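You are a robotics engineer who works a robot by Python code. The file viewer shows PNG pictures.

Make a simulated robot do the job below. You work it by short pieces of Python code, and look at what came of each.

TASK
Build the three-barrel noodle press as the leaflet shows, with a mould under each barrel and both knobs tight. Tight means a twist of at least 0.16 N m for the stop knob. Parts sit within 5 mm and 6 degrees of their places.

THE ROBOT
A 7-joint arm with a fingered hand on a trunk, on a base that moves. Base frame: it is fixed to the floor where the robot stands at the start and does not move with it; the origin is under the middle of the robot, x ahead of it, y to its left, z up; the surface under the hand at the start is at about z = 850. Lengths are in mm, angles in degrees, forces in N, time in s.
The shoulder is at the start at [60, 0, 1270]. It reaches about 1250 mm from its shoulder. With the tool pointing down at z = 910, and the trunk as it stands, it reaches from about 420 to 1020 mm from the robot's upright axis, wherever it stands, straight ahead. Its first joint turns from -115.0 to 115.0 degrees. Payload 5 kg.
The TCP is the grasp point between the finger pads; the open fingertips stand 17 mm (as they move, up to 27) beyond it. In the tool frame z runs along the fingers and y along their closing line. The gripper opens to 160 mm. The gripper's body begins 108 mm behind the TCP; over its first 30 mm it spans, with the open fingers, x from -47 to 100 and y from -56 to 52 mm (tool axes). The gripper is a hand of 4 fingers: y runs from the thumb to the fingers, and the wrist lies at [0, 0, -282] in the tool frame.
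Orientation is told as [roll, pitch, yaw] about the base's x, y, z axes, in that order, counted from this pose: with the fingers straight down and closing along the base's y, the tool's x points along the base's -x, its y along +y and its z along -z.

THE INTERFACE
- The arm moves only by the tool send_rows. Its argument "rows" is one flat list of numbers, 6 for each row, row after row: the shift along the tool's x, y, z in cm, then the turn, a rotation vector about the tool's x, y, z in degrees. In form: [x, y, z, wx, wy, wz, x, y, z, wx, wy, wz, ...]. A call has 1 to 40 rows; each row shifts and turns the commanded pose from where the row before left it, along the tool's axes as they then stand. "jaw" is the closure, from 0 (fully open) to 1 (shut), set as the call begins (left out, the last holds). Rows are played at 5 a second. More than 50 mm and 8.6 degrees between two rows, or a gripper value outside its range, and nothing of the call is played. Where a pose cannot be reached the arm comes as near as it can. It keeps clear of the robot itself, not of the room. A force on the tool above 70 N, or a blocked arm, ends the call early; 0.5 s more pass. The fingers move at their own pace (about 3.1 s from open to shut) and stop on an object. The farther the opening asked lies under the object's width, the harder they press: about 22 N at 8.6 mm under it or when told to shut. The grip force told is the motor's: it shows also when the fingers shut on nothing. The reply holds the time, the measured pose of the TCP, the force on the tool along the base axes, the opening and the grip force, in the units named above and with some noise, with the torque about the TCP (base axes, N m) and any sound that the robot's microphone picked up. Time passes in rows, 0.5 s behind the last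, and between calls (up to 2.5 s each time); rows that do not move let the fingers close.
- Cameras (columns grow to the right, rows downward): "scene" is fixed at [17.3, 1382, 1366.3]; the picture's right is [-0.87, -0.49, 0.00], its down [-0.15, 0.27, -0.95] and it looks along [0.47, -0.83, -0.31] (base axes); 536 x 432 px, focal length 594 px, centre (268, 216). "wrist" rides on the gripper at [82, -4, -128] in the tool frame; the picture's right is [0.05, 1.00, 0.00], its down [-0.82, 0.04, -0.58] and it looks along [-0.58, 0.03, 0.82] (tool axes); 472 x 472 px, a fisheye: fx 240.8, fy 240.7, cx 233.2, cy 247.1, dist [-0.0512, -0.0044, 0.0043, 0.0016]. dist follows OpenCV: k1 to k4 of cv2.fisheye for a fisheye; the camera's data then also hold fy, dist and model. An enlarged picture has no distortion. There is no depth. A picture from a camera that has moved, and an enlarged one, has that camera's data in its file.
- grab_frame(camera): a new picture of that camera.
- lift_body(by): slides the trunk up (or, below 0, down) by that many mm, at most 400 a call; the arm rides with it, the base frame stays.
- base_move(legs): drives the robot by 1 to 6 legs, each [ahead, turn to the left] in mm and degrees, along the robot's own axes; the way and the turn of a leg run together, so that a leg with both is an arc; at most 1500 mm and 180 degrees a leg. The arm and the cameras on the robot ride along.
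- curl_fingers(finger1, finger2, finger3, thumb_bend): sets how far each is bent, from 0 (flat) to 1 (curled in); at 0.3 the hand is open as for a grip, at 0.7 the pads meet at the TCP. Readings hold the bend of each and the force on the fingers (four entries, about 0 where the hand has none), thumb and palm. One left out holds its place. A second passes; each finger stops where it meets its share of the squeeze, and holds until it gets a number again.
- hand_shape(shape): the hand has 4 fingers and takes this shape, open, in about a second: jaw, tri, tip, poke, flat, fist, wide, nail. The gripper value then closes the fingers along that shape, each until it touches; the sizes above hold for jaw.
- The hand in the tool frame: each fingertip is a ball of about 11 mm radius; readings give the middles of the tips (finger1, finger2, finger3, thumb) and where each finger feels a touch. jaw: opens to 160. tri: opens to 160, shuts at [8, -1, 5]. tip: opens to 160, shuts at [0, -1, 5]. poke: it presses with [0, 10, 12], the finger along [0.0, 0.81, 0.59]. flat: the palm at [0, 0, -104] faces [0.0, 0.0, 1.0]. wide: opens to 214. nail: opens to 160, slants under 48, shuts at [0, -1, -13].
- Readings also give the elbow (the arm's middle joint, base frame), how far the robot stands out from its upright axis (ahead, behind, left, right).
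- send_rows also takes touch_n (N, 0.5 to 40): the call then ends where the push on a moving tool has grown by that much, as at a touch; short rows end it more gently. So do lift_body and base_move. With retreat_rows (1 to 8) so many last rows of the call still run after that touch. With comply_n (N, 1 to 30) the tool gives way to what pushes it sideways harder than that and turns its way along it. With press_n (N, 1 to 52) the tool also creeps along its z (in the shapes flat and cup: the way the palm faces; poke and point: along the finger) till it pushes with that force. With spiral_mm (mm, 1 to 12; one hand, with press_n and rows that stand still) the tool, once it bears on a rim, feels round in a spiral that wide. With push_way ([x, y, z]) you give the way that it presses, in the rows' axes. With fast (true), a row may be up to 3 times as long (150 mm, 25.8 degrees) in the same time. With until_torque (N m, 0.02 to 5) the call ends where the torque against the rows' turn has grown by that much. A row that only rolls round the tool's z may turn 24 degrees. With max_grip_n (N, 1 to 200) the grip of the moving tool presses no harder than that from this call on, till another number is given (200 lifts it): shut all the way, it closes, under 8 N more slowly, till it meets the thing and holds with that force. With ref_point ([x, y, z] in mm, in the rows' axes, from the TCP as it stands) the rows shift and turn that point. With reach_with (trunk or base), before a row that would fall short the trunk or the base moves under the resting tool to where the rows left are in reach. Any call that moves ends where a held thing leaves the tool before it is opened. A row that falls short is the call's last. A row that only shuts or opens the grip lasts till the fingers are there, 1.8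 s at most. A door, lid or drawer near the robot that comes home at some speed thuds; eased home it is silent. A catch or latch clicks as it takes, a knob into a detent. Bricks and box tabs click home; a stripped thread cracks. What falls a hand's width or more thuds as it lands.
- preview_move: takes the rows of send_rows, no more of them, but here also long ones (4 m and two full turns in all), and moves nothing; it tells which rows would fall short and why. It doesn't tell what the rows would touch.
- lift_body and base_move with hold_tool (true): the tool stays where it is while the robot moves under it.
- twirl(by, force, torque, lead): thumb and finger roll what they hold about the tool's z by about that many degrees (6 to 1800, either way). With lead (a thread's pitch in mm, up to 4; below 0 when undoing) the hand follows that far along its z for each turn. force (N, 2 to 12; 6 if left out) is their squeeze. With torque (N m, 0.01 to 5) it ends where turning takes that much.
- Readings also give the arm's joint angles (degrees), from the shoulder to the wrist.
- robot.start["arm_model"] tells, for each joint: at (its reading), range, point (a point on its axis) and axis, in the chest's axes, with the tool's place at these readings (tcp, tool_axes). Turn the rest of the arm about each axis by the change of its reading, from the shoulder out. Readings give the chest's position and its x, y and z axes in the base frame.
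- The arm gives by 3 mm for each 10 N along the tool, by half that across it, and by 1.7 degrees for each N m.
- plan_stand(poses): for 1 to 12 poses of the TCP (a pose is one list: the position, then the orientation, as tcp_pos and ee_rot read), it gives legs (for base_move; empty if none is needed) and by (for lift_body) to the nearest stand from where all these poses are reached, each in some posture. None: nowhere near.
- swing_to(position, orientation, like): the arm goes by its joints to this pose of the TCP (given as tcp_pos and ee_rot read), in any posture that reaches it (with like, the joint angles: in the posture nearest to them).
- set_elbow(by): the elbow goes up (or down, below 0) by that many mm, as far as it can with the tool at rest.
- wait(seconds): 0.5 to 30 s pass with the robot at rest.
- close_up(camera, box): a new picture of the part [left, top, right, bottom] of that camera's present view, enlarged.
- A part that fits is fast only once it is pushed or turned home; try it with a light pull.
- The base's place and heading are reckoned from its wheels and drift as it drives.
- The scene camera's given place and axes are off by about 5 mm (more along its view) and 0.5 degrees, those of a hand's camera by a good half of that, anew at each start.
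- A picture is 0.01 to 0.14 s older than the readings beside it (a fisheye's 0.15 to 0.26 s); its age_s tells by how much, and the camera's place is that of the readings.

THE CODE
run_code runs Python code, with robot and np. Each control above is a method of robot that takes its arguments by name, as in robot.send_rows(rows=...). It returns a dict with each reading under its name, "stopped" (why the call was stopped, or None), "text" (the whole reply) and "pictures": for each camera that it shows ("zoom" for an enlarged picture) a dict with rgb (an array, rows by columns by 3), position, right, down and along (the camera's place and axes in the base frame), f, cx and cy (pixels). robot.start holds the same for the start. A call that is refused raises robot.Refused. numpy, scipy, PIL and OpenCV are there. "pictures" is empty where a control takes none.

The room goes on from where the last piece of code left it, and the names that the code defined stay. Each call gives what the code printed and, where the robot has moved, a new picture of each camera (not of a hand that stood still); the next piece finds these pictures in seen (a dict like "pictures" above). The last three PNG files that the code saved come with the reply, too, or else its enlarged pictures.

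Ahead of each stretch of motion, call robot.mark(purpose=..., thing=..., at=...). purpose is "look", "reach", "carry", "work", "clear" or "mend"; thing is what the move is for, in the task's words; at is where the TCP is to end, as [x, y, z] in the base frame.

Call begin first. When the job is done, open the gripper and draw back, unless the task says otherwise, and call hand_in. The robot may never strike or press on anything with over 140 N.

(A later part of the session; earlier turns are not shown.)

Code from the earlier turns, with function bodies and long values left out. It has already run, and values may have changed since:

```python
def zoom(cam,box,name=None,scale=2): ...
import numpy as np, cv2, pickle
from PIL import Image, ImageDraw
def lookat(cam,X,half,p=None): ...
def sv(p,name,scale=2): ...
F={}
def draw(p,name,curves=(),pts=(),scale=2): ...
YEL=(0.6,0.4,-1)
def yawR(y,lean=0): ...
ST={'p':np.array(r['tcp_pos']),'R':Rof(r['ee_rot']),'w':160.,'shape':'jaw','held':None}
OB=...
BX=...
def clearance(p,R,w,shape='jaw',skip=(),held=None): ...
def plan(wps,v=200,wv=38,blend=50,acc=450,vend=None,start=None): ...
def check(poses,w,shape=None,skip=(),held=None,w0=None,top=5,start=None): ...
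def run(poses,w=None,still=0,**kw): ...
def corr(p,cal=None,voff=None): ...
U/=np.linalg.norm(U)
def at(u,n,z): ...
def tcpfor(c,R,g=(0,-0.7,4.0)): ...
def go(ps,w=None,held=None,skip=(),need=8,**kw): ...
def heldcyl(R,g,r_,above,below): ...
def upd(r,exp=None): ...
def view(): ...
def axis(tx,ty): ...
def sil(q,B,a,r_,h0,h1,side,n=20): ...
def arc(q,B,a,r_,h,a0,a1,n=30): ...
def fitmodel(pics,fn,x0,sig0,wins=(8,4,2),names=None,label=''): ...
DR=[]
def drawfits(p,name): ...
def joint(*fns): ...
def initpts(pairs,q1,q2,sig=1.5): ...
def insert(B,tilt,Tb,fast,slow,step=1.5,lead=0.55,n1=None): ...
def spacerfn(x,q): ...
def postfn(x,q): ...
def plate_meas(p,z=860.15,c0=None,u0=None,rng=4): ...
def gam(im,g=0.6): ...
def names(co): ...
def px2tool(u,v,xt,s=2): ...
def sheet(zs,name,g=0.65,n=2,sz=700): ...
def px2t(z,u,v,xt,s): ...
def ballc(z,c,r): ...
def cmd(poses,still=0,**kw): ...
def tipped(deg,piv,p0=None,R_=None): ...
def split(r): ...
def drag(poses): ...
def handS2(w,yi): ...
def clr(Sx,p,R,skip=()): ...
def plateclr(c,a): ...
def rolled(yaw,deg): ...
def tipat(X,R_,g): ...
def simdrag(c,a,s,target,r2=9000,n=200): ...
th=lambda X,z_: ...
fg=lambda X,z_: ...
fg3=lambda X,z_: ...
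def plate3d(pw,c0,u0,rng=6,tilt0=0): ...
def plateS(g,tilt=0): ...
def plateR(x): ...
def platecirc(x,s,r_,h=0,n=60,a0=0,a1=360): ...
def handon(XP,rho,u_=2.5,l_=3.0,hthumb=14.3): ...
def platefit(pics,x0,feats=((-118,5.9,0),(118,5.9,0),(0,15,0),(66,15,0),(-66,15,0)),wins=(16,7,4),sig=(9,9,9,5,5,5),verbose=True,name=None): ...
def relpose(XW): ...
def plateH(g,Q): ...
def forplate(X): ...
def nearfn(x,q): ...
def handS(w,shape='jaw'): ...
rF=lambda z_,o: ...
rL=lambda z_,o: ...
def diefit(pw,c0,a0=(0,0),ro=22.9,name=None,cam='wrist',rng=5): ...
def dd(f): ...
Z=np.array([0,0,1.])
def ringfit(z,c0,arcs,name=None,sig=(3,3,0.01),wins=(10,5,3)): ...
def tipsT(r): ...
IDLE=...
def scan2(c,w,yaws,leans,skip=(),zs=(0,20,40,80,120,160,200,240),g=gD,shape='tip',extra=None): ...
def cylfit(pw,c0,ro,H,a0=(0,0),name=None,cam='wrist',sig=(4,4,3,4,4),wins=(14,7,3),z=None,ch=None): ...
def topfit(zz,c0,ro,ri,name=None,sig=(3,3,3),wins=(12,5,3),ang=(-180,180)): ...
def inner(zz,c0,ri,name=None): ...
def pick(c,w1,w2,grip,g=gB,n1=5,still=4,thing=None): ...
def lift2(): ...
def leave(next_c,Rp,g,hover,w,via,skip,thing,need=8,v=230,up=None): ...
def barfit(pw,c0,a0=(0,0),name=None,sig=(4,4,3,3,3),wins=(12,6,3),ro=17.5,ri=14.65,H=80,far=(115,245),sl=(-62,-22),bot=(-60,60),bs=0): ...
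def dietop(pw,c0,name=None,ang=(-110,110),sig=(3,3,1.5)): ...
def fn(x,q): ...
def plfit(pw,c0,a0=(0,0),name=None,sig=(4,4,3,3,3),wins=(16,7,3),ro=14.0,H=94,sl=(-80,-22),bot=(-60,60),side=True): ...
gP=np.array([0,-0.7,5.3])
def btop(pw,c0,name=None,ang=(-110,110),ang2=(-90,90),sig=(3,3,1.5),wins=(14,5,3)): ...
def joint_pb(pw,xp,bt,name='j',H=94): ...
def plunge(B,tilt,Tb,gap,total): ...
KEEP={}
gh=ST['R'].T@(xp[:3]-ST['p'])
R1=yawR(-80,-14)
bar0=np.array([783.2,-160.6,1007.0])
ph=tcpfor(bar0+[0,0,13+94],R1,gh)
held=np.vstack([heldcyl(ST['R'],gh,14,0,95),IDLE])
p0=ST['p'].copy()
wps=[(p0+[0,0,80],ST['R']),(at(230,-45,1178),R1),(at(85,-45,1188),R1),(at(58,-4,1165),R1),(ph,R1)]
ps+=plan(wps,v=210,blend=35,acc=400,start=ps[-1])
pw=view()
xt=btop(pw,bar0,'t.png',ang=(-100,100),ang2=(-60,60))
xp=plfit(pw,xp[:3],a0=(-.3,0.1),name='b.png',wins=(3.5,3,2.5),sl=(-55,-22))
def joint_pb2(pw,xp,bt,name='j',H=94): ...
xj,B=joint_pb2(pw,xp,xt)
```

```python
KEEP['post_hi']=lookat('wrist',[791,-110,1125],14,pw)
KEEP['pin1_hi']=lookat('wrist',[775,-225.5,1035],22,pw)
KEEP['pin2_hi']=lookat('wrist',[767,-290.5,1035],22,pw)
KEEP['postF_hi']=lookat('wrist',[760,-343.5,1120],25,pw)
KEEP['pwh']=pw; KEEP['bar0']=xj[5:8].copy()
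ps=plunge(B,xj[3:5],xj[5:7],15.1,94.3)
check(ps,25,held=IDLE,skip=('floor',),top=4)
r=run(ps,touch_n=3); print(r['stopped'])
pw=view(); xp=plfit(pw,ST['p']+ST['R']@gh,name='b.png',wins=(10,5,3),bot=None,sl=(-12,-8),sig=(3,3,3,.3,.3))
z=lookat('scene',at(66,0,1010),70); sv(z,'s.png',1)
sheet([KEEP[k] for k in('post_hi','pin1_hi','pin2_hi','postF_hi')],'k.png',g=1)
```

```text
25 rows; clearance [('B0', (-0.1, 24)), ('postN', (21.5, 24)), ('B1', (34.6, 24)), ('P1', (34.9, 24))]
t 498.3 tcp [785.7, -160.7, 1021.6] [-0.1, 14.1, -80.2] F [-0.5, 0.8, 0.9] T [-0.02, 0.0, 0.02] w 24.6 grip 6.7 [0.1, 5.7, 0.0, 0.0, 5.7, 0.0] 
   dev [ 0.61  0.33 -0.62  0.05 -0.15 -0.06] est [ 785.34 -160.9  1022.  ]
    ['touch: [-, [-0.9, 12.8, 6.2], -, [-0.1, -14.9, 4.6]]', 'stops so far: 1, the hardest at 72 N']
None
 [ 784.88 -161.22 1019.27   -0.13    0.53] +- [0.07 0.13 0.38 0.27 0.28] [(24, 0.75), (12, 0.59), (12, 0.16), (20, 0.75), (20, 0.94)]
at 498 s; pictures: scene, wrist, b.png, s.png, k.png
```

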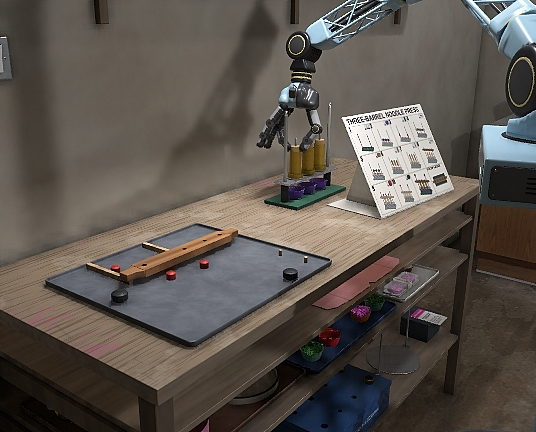

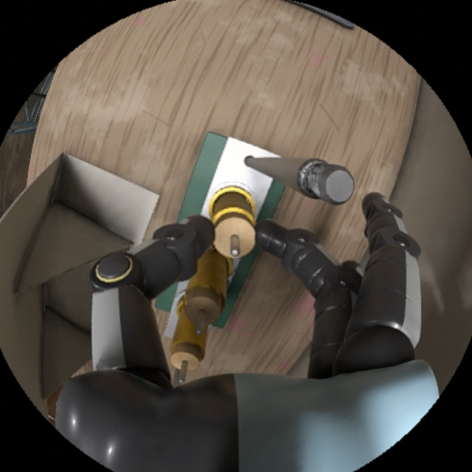

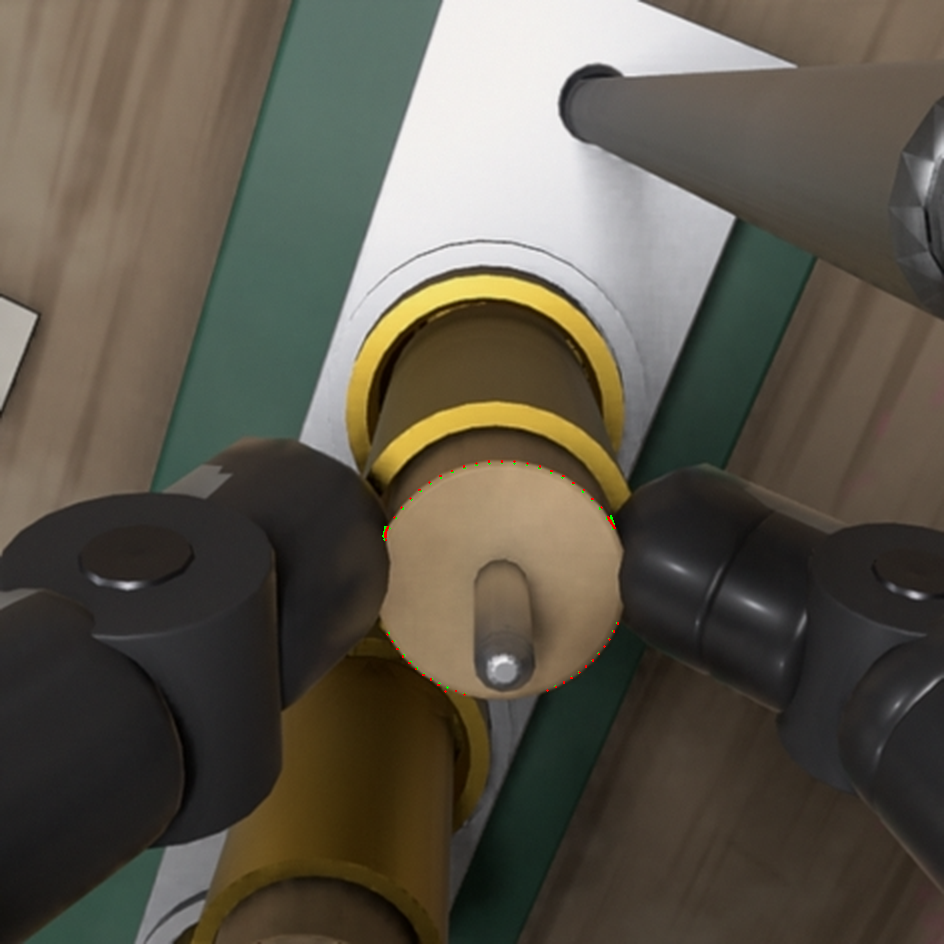

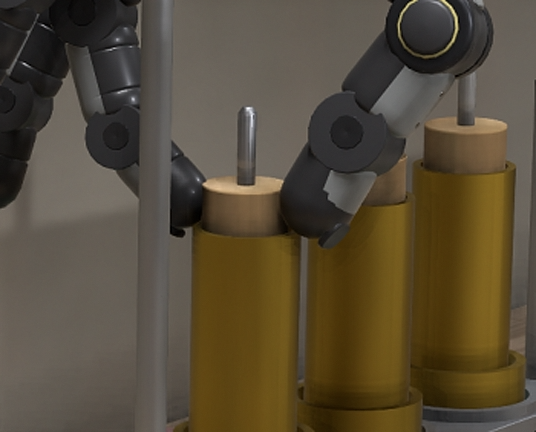

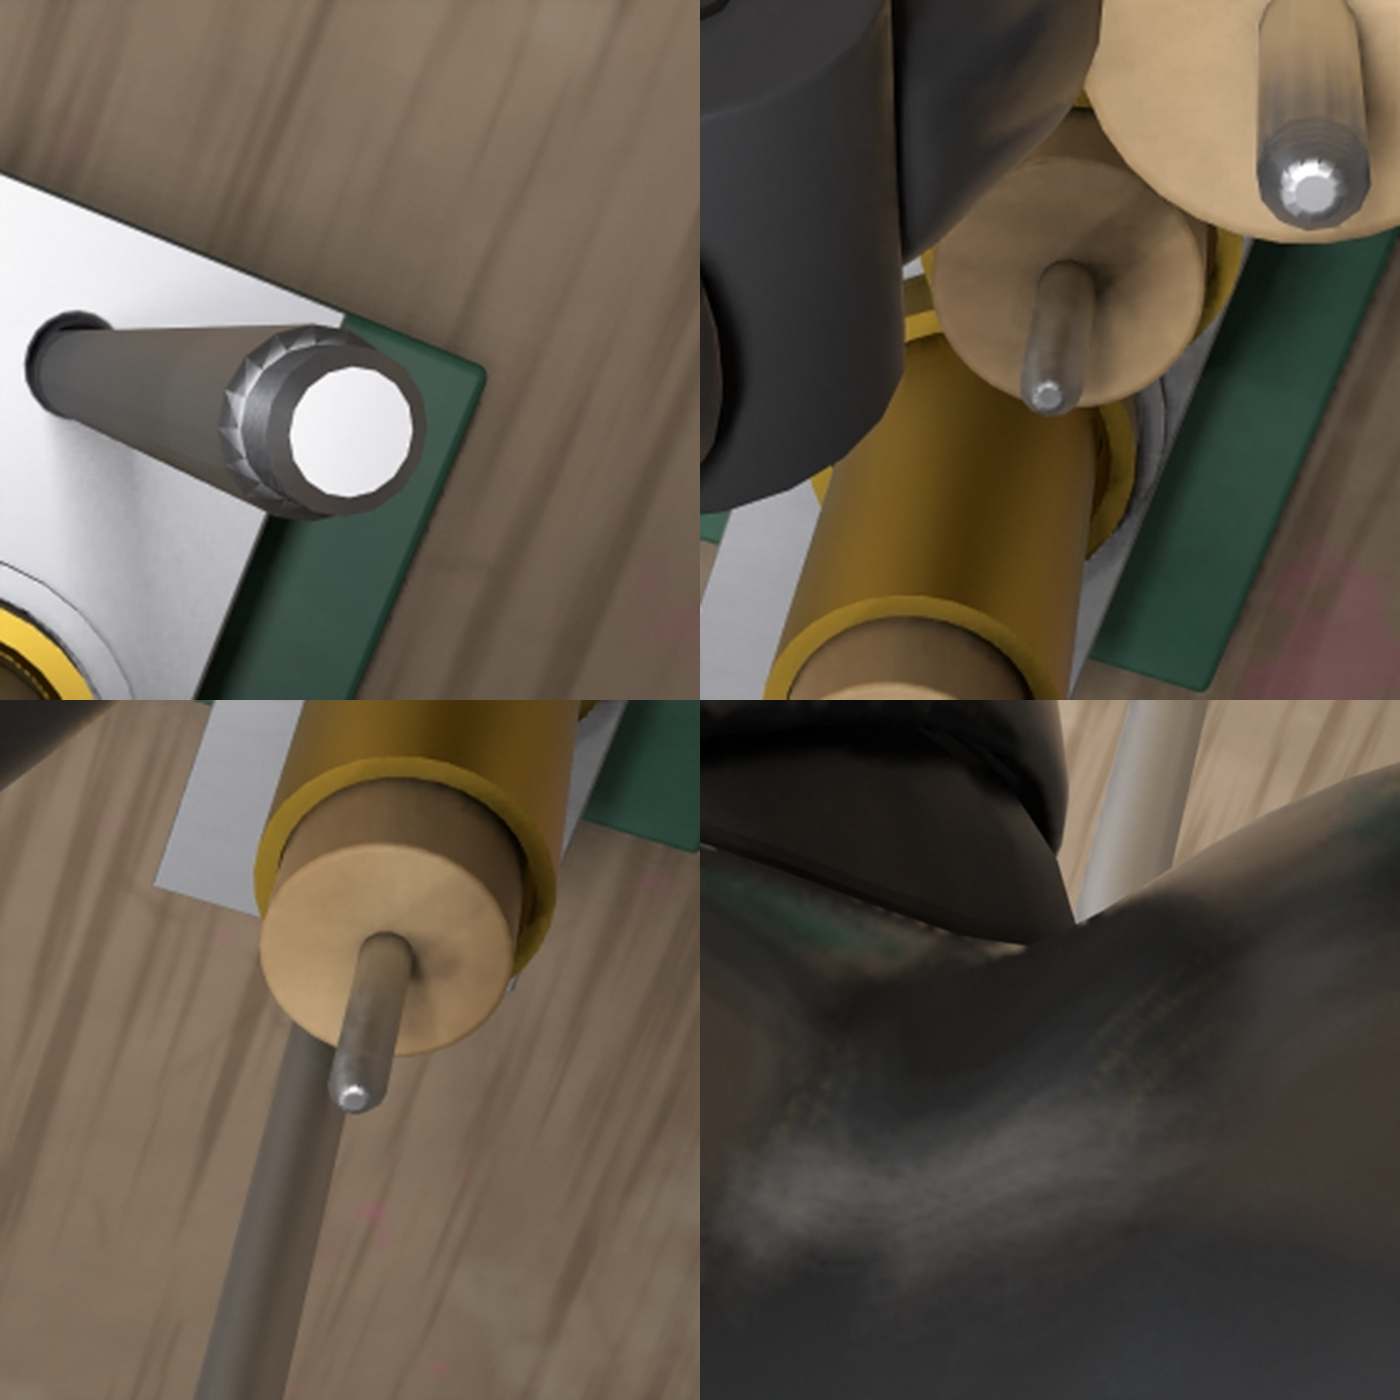

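```python
KEEP['post_lo']=lookat('wrist',[791,-110,1125],9,pw)
def fn(x,q): return [(arc(q,x[:3],Z,x[3],0,-180,180,48),-1,(1,1,1))]
DR.clear(); xpN=fitmodel([KEEP['post_hi']],fn,[790.8,-109.7,1129.5,2.9],(3,3,.01,1),wins=(40,20,8,4)); drawfits(KEEP['post_hi'],'a.png')
DR.clear(); xpN2=fitmodel([KEEP['post_lo']],fn,[*xpN[:3],xpN[3]],(3,3,.01,1),wins=(60,30,8,4)); drawfits(KEEP['post_lo'],'b.png')
z=zoom('scene',[385,135,460,210],'leaf.png',scale=2)
```

```text
[ 791.26 -109.96 1129.5     2.95] +- [0.02 0.01 0.01 0.01] [(48, 0.15)]
 [ 790.96 -110.13 1129.5     2.88] +- [0.01 0.01 0.01 0.01] [(48, 0.31)]
at 498 s; pictures: a.png, b.png, leaf.png
```

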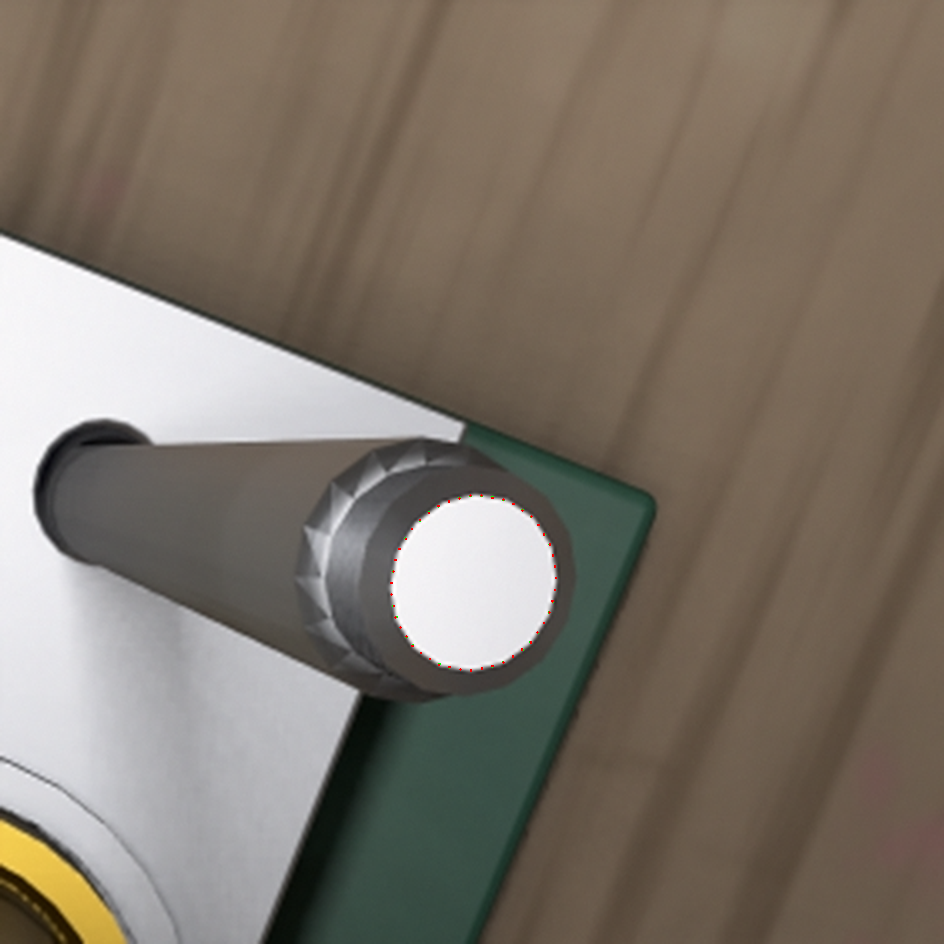

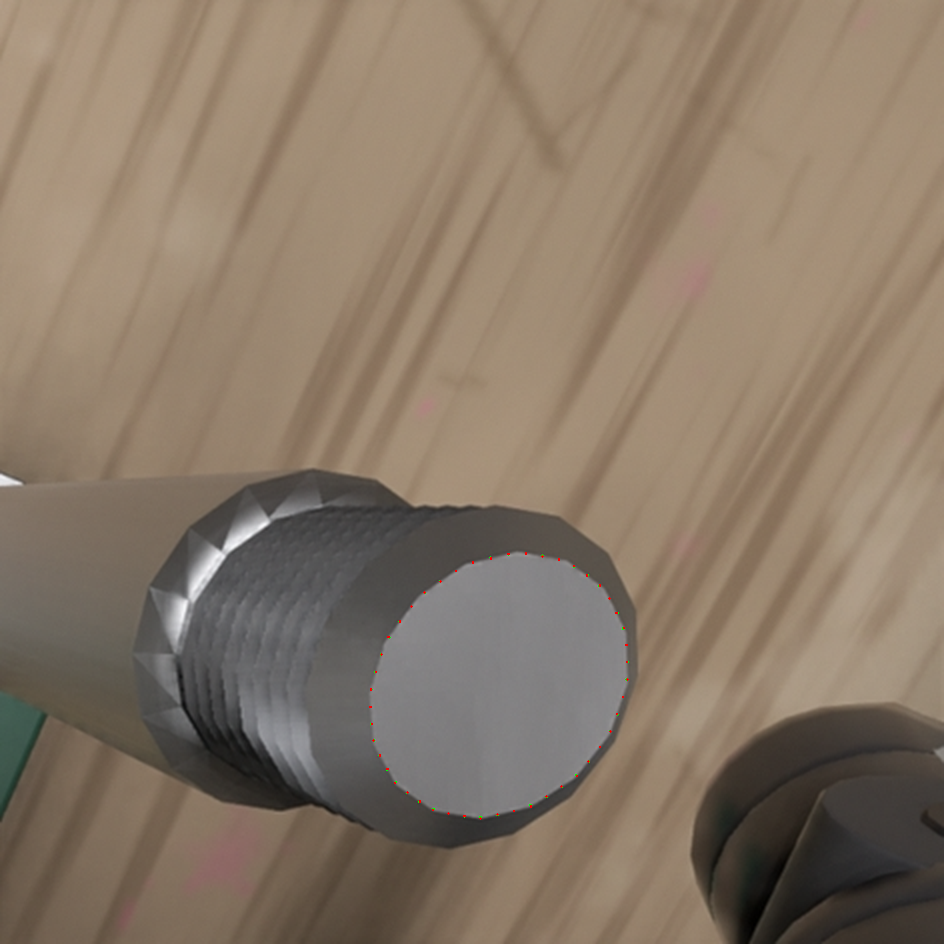

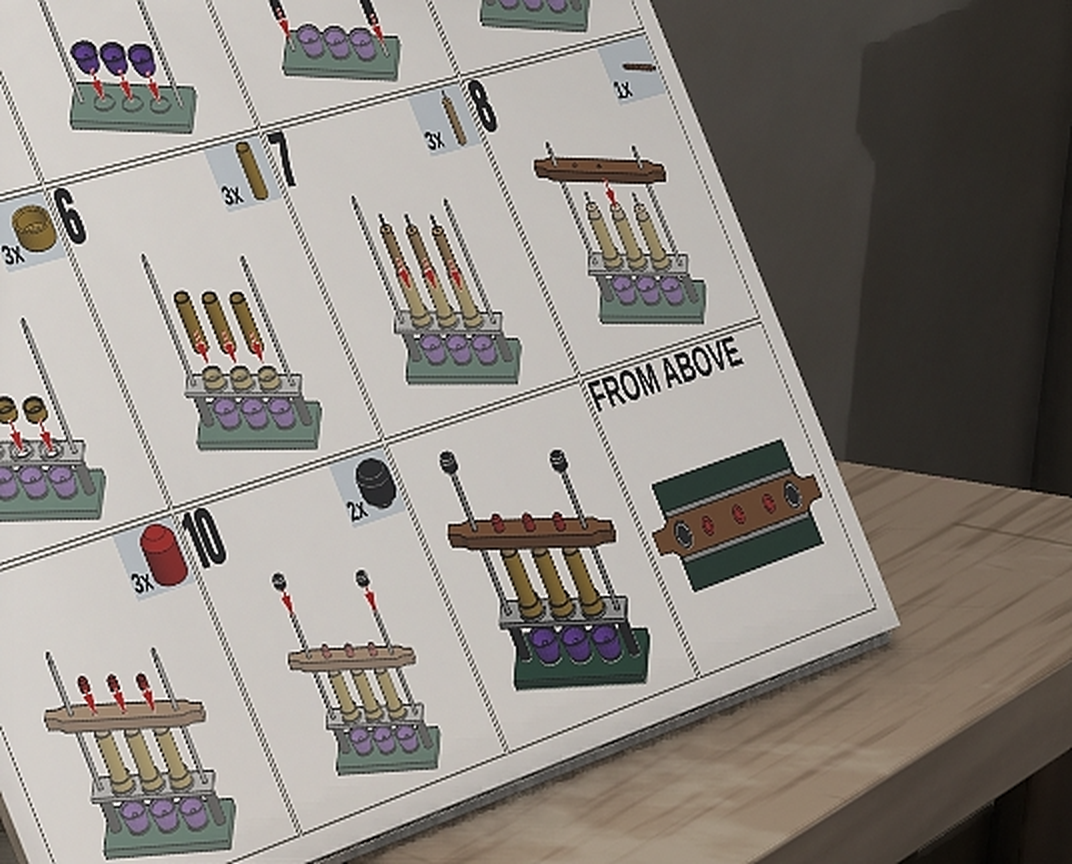

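```python
a=lookat('scene',[797,490,868],75); b=lookat('scene',[770,290,868],75); c=lookat('scene',[785,390,868],60)
sv(a,'a.png',2); sv(b,'b.png',2); sv(c,'c.png',2)
print({k:F[k] for k in F if 'bar' in k})
```

```text
{'barH0': array([768.81, 269.54, 882.33,   5.73]), 'barH1': array([775.99, 321.1 , 882.33,   4.93]), 'barH2': array([785.17, 386.51, 882.33,   4.93]), 'barH4': array([801.54, 503.37, 882.33,   5.73])}
at 498 s; pictures: a.png, b.png, c.png
```

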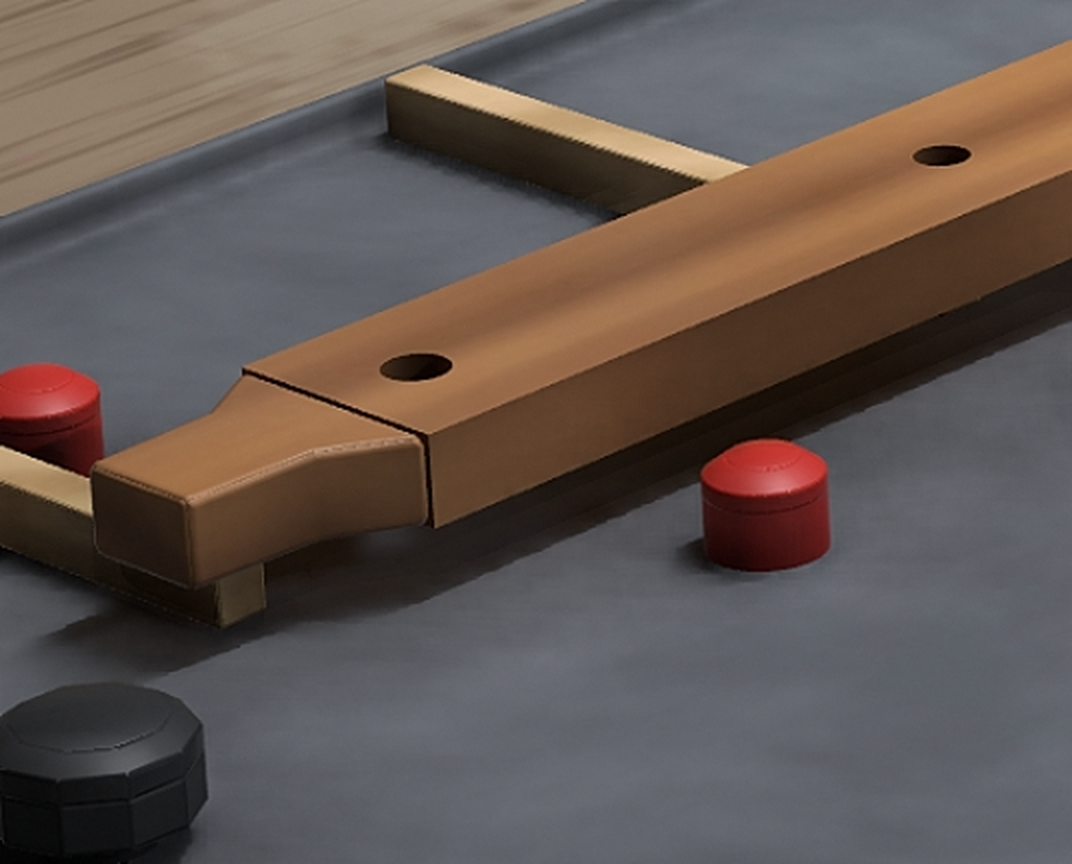

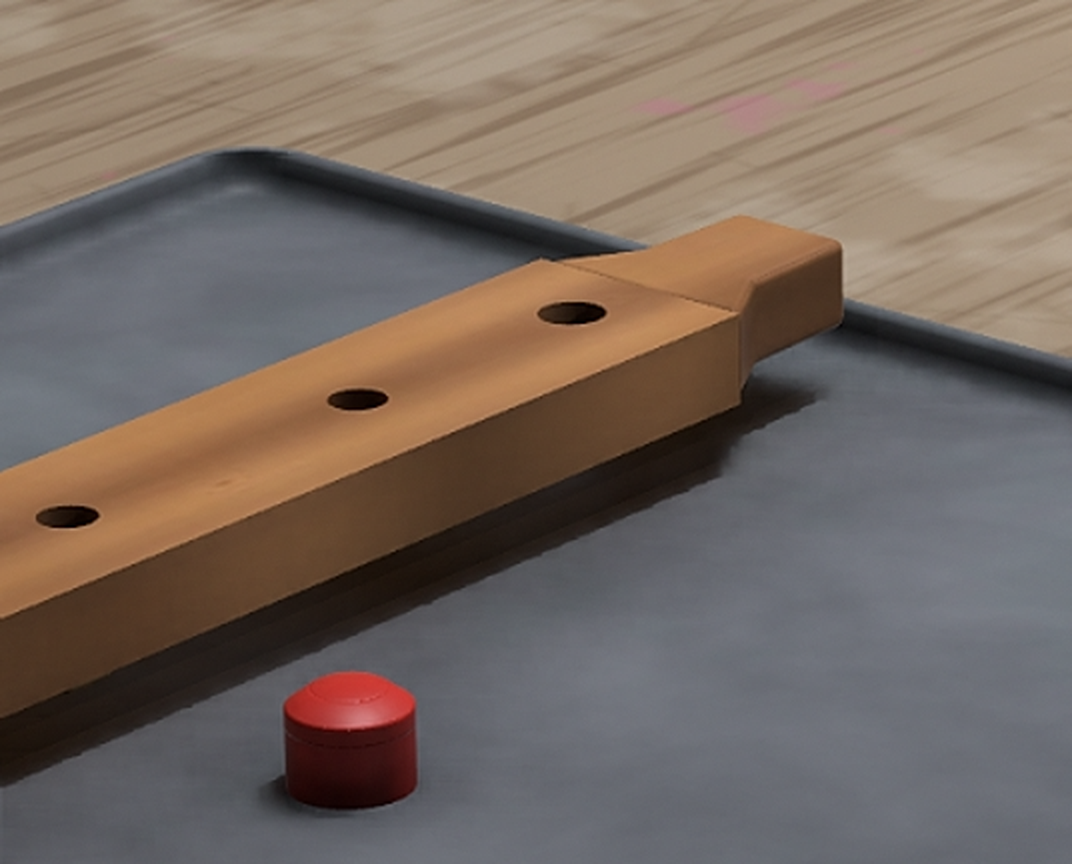

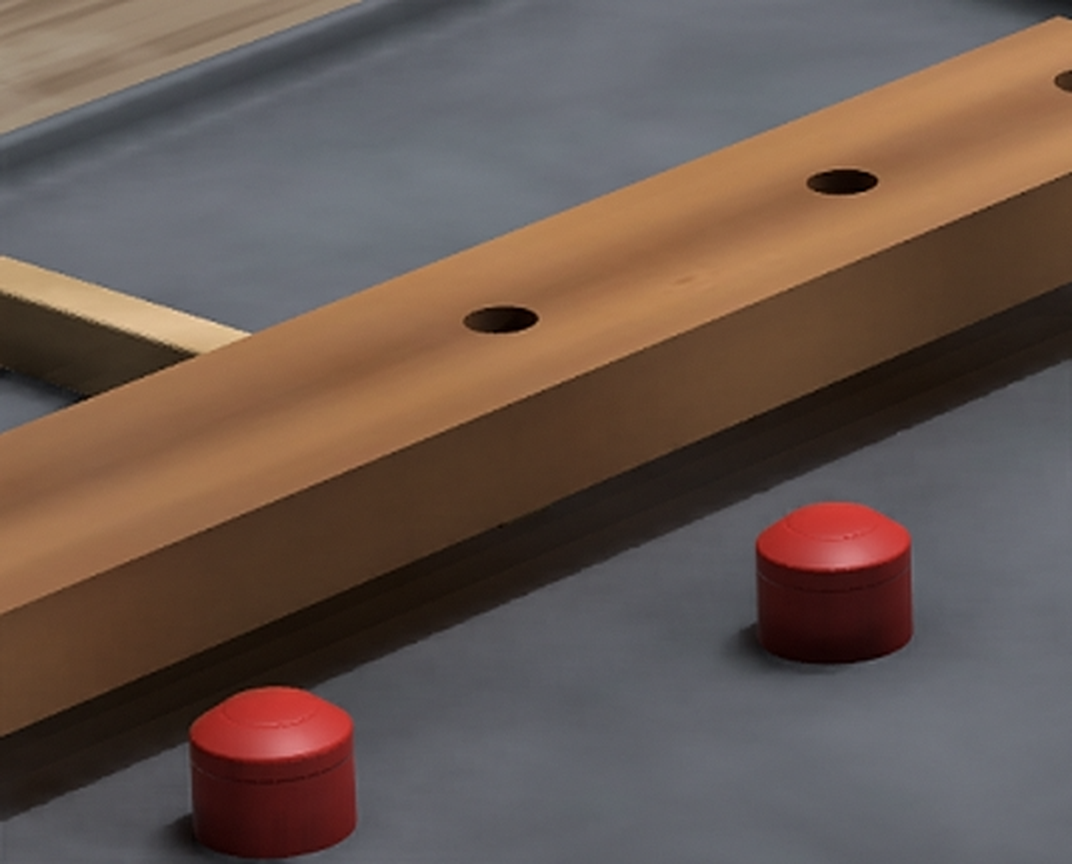

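```python
OB['P0']=(784.3,-160.9,14,1008,1021); OB['P0p']=(784.3,-160.9,3,1021,1046)
H0=np.array(F['barH0'][:3]);H4=np.array(F['barH4'][:3])
ub=(H4-H0)/np.linalg.norm(H4-H0); cbar=(H0+H4)/2; yb=np.degrees(np.arctan2(ub[1],ub[0])); print(cbar,yb)
Rb=yawR(yb-180,0)
for du in(-15,15):
  for zt in(880,882):
    for w_ in(54,60):
        c_=clearance(np.array([*(cbar+du*ub)[:2],zt]),Rb,w_,'jaw',(),None); o=sorted(c_,key=c_.get)[:5]; print(du,zt,w_,[(k,round(c_[k],1)) for k in o])
# bar thickness and stick height from the scene view
zs_=lookat('scene',[785,390,868],60); q=corr(zs_); nb=np.array([ub[1],-ub[0],0])
cur_=[np.array([cbar+s*ub-21.5*nb+[0,0,dz] for s in np.linspace(-60,60,30)]) for dz in(0,-16,-18)]
cur_+=[np.array([cbar+s*ub+21.5*nb for s in np.linspace(-60,60,30)])]
draw(zs_,'c.png',curves=cur_)
```

```text
[785.18 386.46 882.33] 82.0301711092537
-15 880 54 [('stick0', np.float64(2.6)), ('bar', np.float64(3.1)), ('c2', np.float64(8.6)), ('floor', np.float64(9.0)), ('rimB', np.float64(78.0))]
-15 880 60 [('stick0', np.float64(2.6)), ('bar', np.float64(6.1)), ('c2', np.float64(6.5)), ('floor', np.float64(9.0)), ('rimB', np.float64(76.1))]
-15 882 54 [('bar', np.float64(3.1)), ('stick0', np.float64(4.1)), ('c2', np.float64(9.2)), ('floor', np.float64(11.0)), ('rimB', np.float64(78.8))]
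-15 882 60 [('stick0', np.float64(4.1)), ('bar', np.float64(6.1)), ('c2', np.float64(7.1)), ('floor', np.float64(11.0)), ('rimB', np.float64(77.0))]
15 880 54 [('stick0', np.float64(2.6)), ('bar', np.float64(3.0)), ('c2', np.float64(4.0)), ('floor', np.float64(9.0)), ('c1', np.float64(54.9))]
15 880 60 [('c2', np.float64(1.5)), ('stick0', np.float64(2.6)), ('bar', np.float64(6.0)), ('floor', np.float64(9.0)), ('c1', np.float64(54.6))]
15 882 54 [('bar', np.float64(3.0)), ('stick0', np.float64(4.1)), ('c2', np.float64(4.7)), ('floor', np.float64(11.0)), ('c1', np.float64(55.1))]
15 882 60 [('c2', np.float64(2.3)), ('stick0', np.float64(4.1)), ('bar', np.float64(6.0)), ('floor', np.float64(11.0)), ('c1', np.float64(54.8))]
at 498 s; pictures: c.png
```

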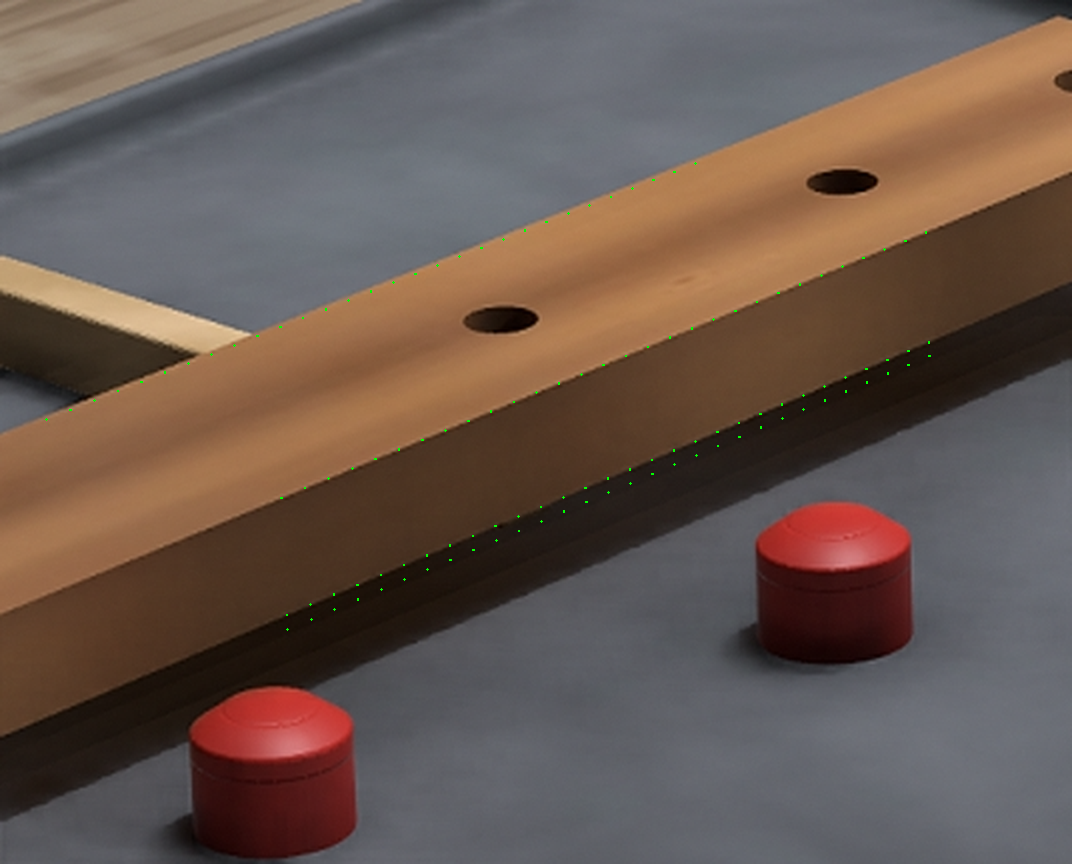

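```python
BX['bar']=(BX['bar'][0],BX['bar'][1],21.7,866.3,882.4)
for k in('stick0','stick1'): BX[k]=(*BX[k][:4],866.3)
pg=np.array([*(cbar-15*ub)[:2],882.8])-Rb@[0,-1,0]
p0=ST['p'].copy(); Rn=ST['R']
wps=[(p0+[0,0,70]-3*U,Rn),(at(55,-25,1172),Rn),(at(200,-40,1168),yawR(-86,-9)),(pg+[0,-20,140],Rb),(pg+[0,0,42],Rb)]
ps=[(p0,Rn)]*2+plan(wps,v=230,blend=55)
robot.mark(purpose='reach',thing='bar',at=pg.tolist())
r=go(ps,w=40,skip=('B0','P0'),need=8)
r=robot.hand_shape(shape='jaw'); ST['shape']='jaw'; upd(r,(ST['p'],ST['R']))
pw=view(); sv(pw,'w.png')
z=lookat('scene',at(0,0,990),120); sv(z,'s.png',1)
```

```text
22 rows; clearance [('P0p', (10.3, 0)), ('postN', (21.6, 1)), ('bar', (27.0, 21)), ('B1', (34.9, 0)), ('P1', (35.3, 0))]
wrist high: max z 1446, max n 804
t 504.1 tcp [782.1, 371.7, 923.6] [0.0, 0.1, -97.7] F [-0.7, -0.3, -0.2] T [0.0, -0.01, -0.01] w 40.7 grip 0.0 [0.0, 0.0, 0.1, 0.0, 0.0, 0.0] 
   dev [-1.99  0.24 -1.2   0.1  -0.01  0.27] est [782.94 371.57 924.24]
    ['stops so far: 1, the hardest at 72 N']
t 505.0 tcp [782.1, 371.5, 923.7] [0.0, 0.1, -97.7] F [-0.7, -0.3, -0.3] T [0.02, 0.0, 0.0] w 159.9 grip 0.0 [0.0, 0.1, 0.0, 0.0, 0.1, 0.0] 
   dev [-0.84 -0.07 -0.54  0.06 -0.01  0.14] est [782.88 371.57 924.21]
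    ['stops so far: 1, the hardest at 72 N']
at 505 s; pictures: scene, wrist, w.png, s.png
```

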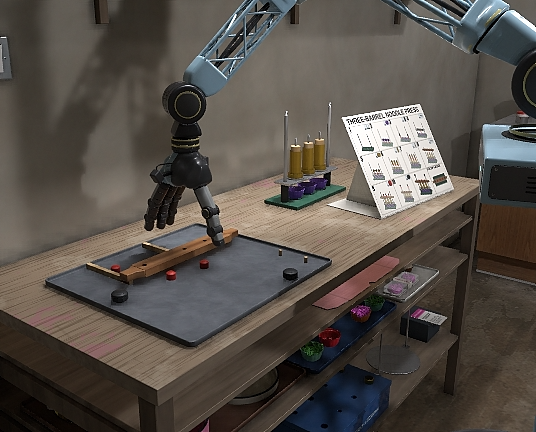

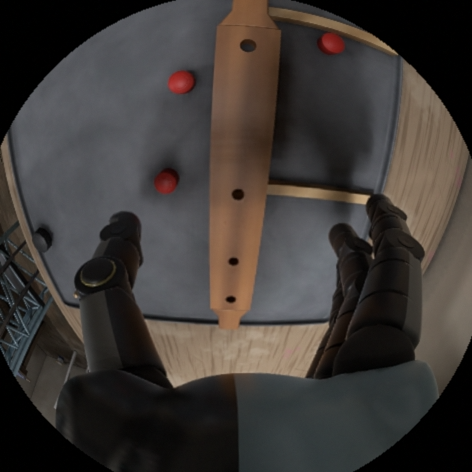

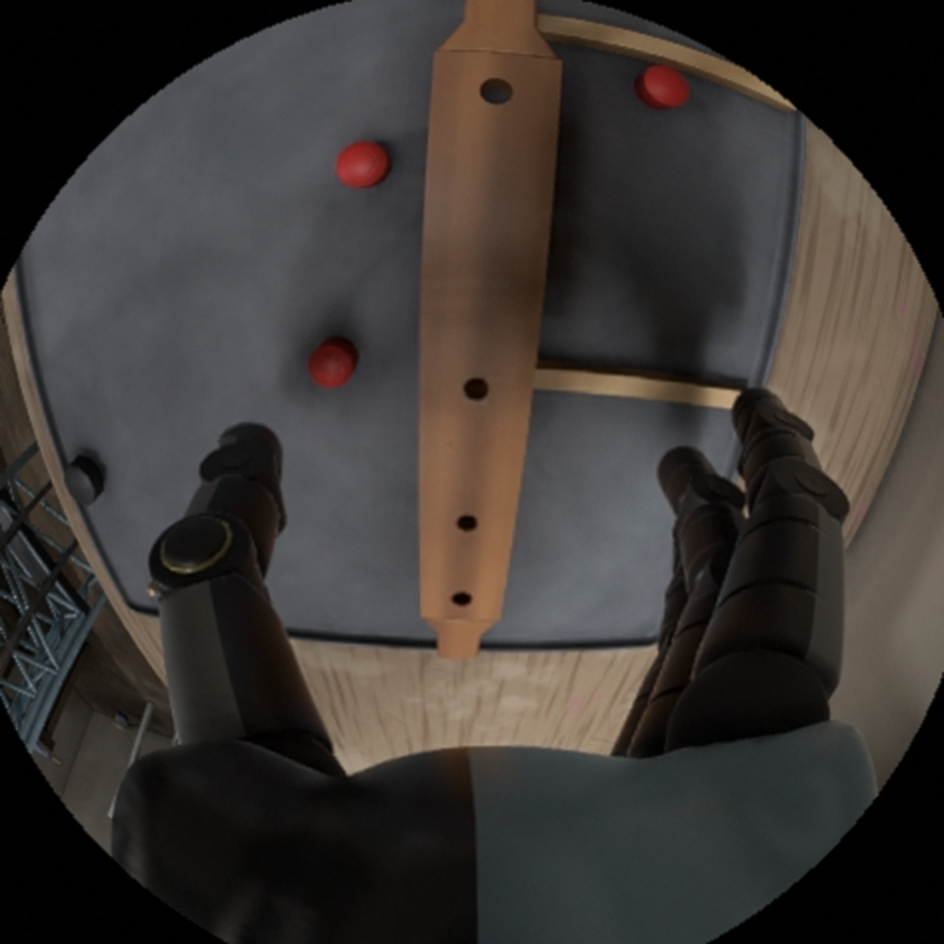

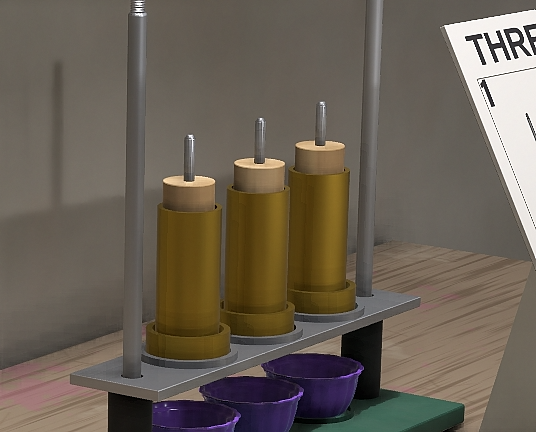

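```python
BH=((118,5.73),(0,4.93),(-66,4.93),(-118,5.73))
def barmodel(x,s,n,h=0): 
    return x[:3]+np.c_[np.atleast_1d(s),np.atleast_1d(n)+0*np.atleast_1d(s),np.atleast_1d(h)+0*np.atleast_1d(s)]@plateR(x).T
def woodfit(pw,x0,name=None,holes=BH,sig=(5,5,4,3,3,3),wins=(24,8,4),edges_=True,hw=21.5):
    x0=np.array(x0,float); zs=[lookat('wrist',barmodel(x0,s,0)[0],27,pw) for s,_ in holes]
    al=[np.array(corr(z)['along']) for z in zs]
    def fn(x,q):
        i=int(np.argmax([a_@q['along'] for a_ in al])); s,r_=holes[i]
        t=np.radians(np.linspace(0,360,40,endpoint=False))
        o=[((barmodel(x,s+r_*np.cos(t),r_*np.sin(t)),barmodel(x,s+(r_+.5)*np.cos(t),(r_+.5)*np.sin(t))),1,(1,0.3,-0.3))]
        if edges_:
            ss=np.linspace(max(s-14,-128),min(s+14,128),10)
            for sg in(1,-1): o.append(((barmodel(x,ss,sg*hw),barmodel(x,ss,sg*(hw+.5))),-1,(1,0,-1)))
        return o
    DR.clear(); x_=fitmodel(zs,fn,x0,sig,wins=wins)
    if name:
        ims=[]
        for z in zs:
            drawfits(z,'tmp.png'); ims.append(Image.open('tmp.png').resize((640,640)).copy())
        S=Image.new('RGB',(1280,640*((len(ims)+1)//2)))
        for i,im in enumerate(ims): S.paste(im,(640*(i%2),640*(i//2)))
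        S.save(name)
    return x_
print(plateR(np.array([0,0,0,82,2,0.])),plateR(np.array([0,0,0,82,0,2.])))
xw=woodfit(pw,[*cbar,yb,0,0],'bar.png')
```

```text
[[ 0.14 -0.99 -0.  ]
 [ 0.99  0.14 -0.03]
 [ 0.03  0.    1.  ]] [[ 0.14 -0.99  0.03]
 [ 0.99  0.14 -0.  ]
 [ 0.    0.03  1.  ]]
 [785.31 384.18 889.    81.89  -1.69  -0.7 ] +- [1.   0.23 2.56 0.49 1.21 1.65] [(40, 0.51), (10, 0.34), (10, 0.28), 0, 0, 0, 0, 0, 0, 0, 0, 0]
at 505 s; pictures: tmp.png, bar.png
```

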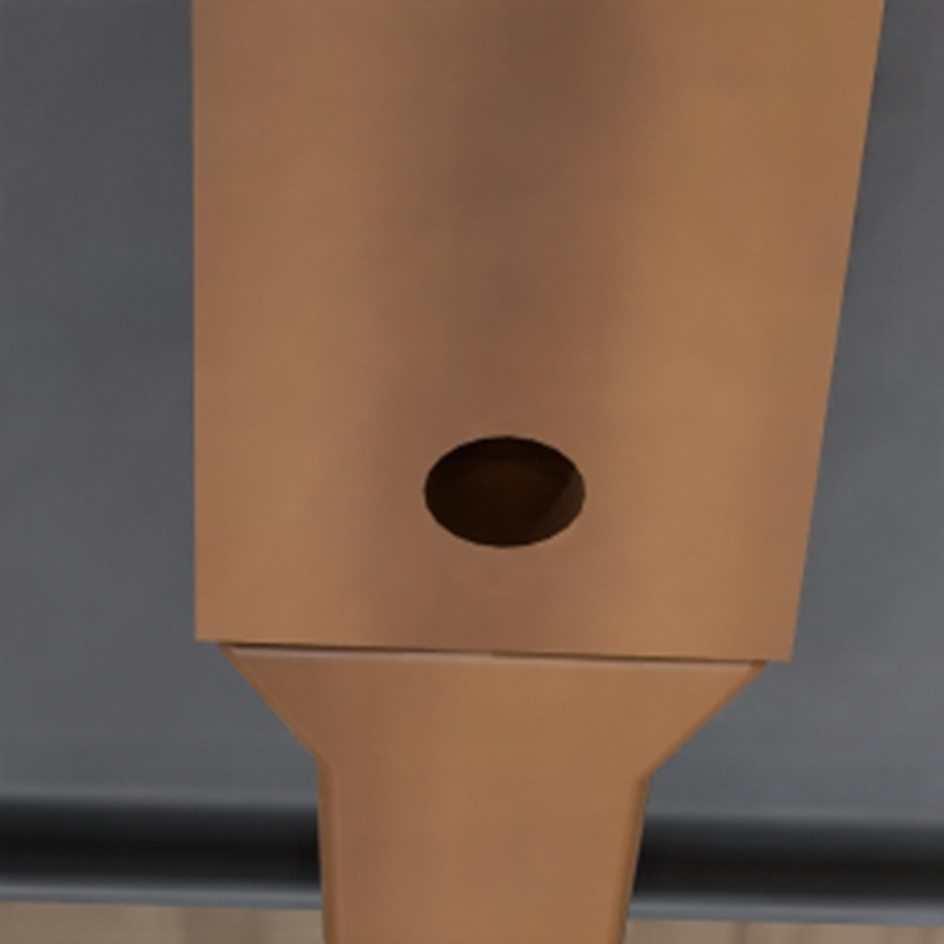

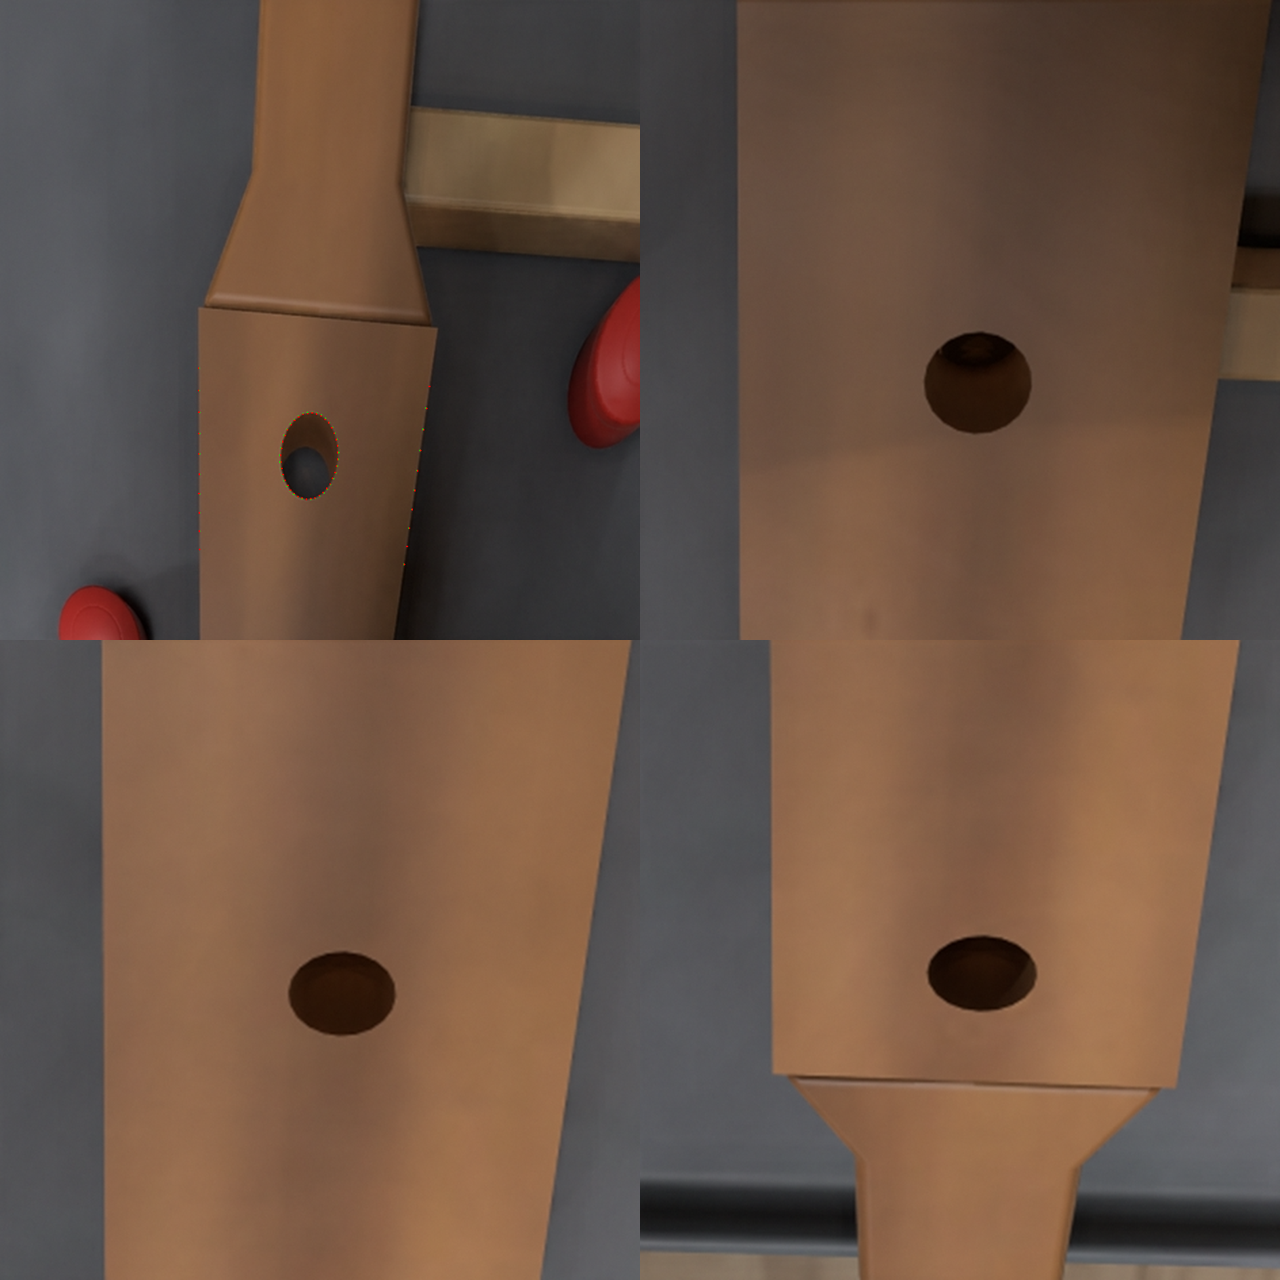

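```python
def zkey(q): return (round(q['f'],2),round(q['cx'],2),round(q['cy'],2))
def montage(zs,name,sz=640):
    ims=[]
    for z in zs:
        drawfits(z,'/tmp/t_.png'); ims.append(Image.open('/tmp/t_.png').resize((sz,sz)).copy())
    S=Image.new('RGB',(2*sz,sz*((len(ims)+1)//2)))
    for i,im in enumerate(ims): S.paste(im,(sz*(i%2),sz*(i//2)))
    S.save(name)
def woodfit(pw,x0,name=None,holes=BH,sig=(5,5,4,3,3,3,1),wins=(24,8,4),noedge=()):
    x0=np.array(x0,float); zs=[lookat('wrist',barmodel(x0,s,0)[0],27,pw) for s,_ in holes]
    ks=[zkey(corr(z)) for z in zs]
    def fn(x,q):
        s,r_=holes[ks.index(zkey(q))]; hw=x[6]
        t=np.radians(np.linspace(0,360,40,endpoint=False))
        o=[((barmodel(x,s+r_*np.cos(t),r_*np.sin(t)),barmodel(x,s+(r_+.5)*np.cos(t),(r_+.5)*np.sin(t))),0,None)]
        if s not in noedge:
            ss=np.linspace(max(s-14,-128),min(s+14,128),10)
            for sg in(1,-1): o.append(((barmodel(x,ss,sg*hw),barmodel(x,ss,sg*(hw+.5))),0,None))
        return o
    DR.clear(); x_=fitmodel(zs,fn,x0,sig,wins=wins)
    if name: montage(zs,name)
    return x_
xw=woodfit(pw,[*cbar,yb,0,0,21.7],'bar.png')
zst=lookat('wrist',[815,383,866],30,pw)
def fn(x,q):
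    ss=np.linspace(-1,1,14)
    o=[]
    for sg in(1,-1):
        P_=barmodel(xw,x[0]+sg*x[1]+0*ss,-42+12*ss,-16); o.append(((P_,barmodel(xw,x[0]+sg*(x[1]+.5)+0*ss,-42+12*ss,-16)),-1,(1,1,0)))
    return o
DR.clear(); xs=fitmodel([zst],fn,[0,5],(3,1),wins=(30,10,4)); drawfits(zst,'st.png')
```

```text
[785.76 384.98 882.21  81.97  -0.05   0.    22.02] +- [0.02 0.03 0.05 0.01 0.03 0.37 0.02] [(40, 0.1), (10, 0.07), (10, 0.03), (40, 0.17), (10, 0.06), (10, 0.1), (40, 0.14), (10, 0.18), (10, 0.22), (40, 0.19), (10, 0.07), (10, 0.14)]
 [-0.    4.72] +- [0.03 0.03] [(14, 0.59), (14, 0.38)]
at 505 s; pictures: t_.png, bar.png, st.png
```

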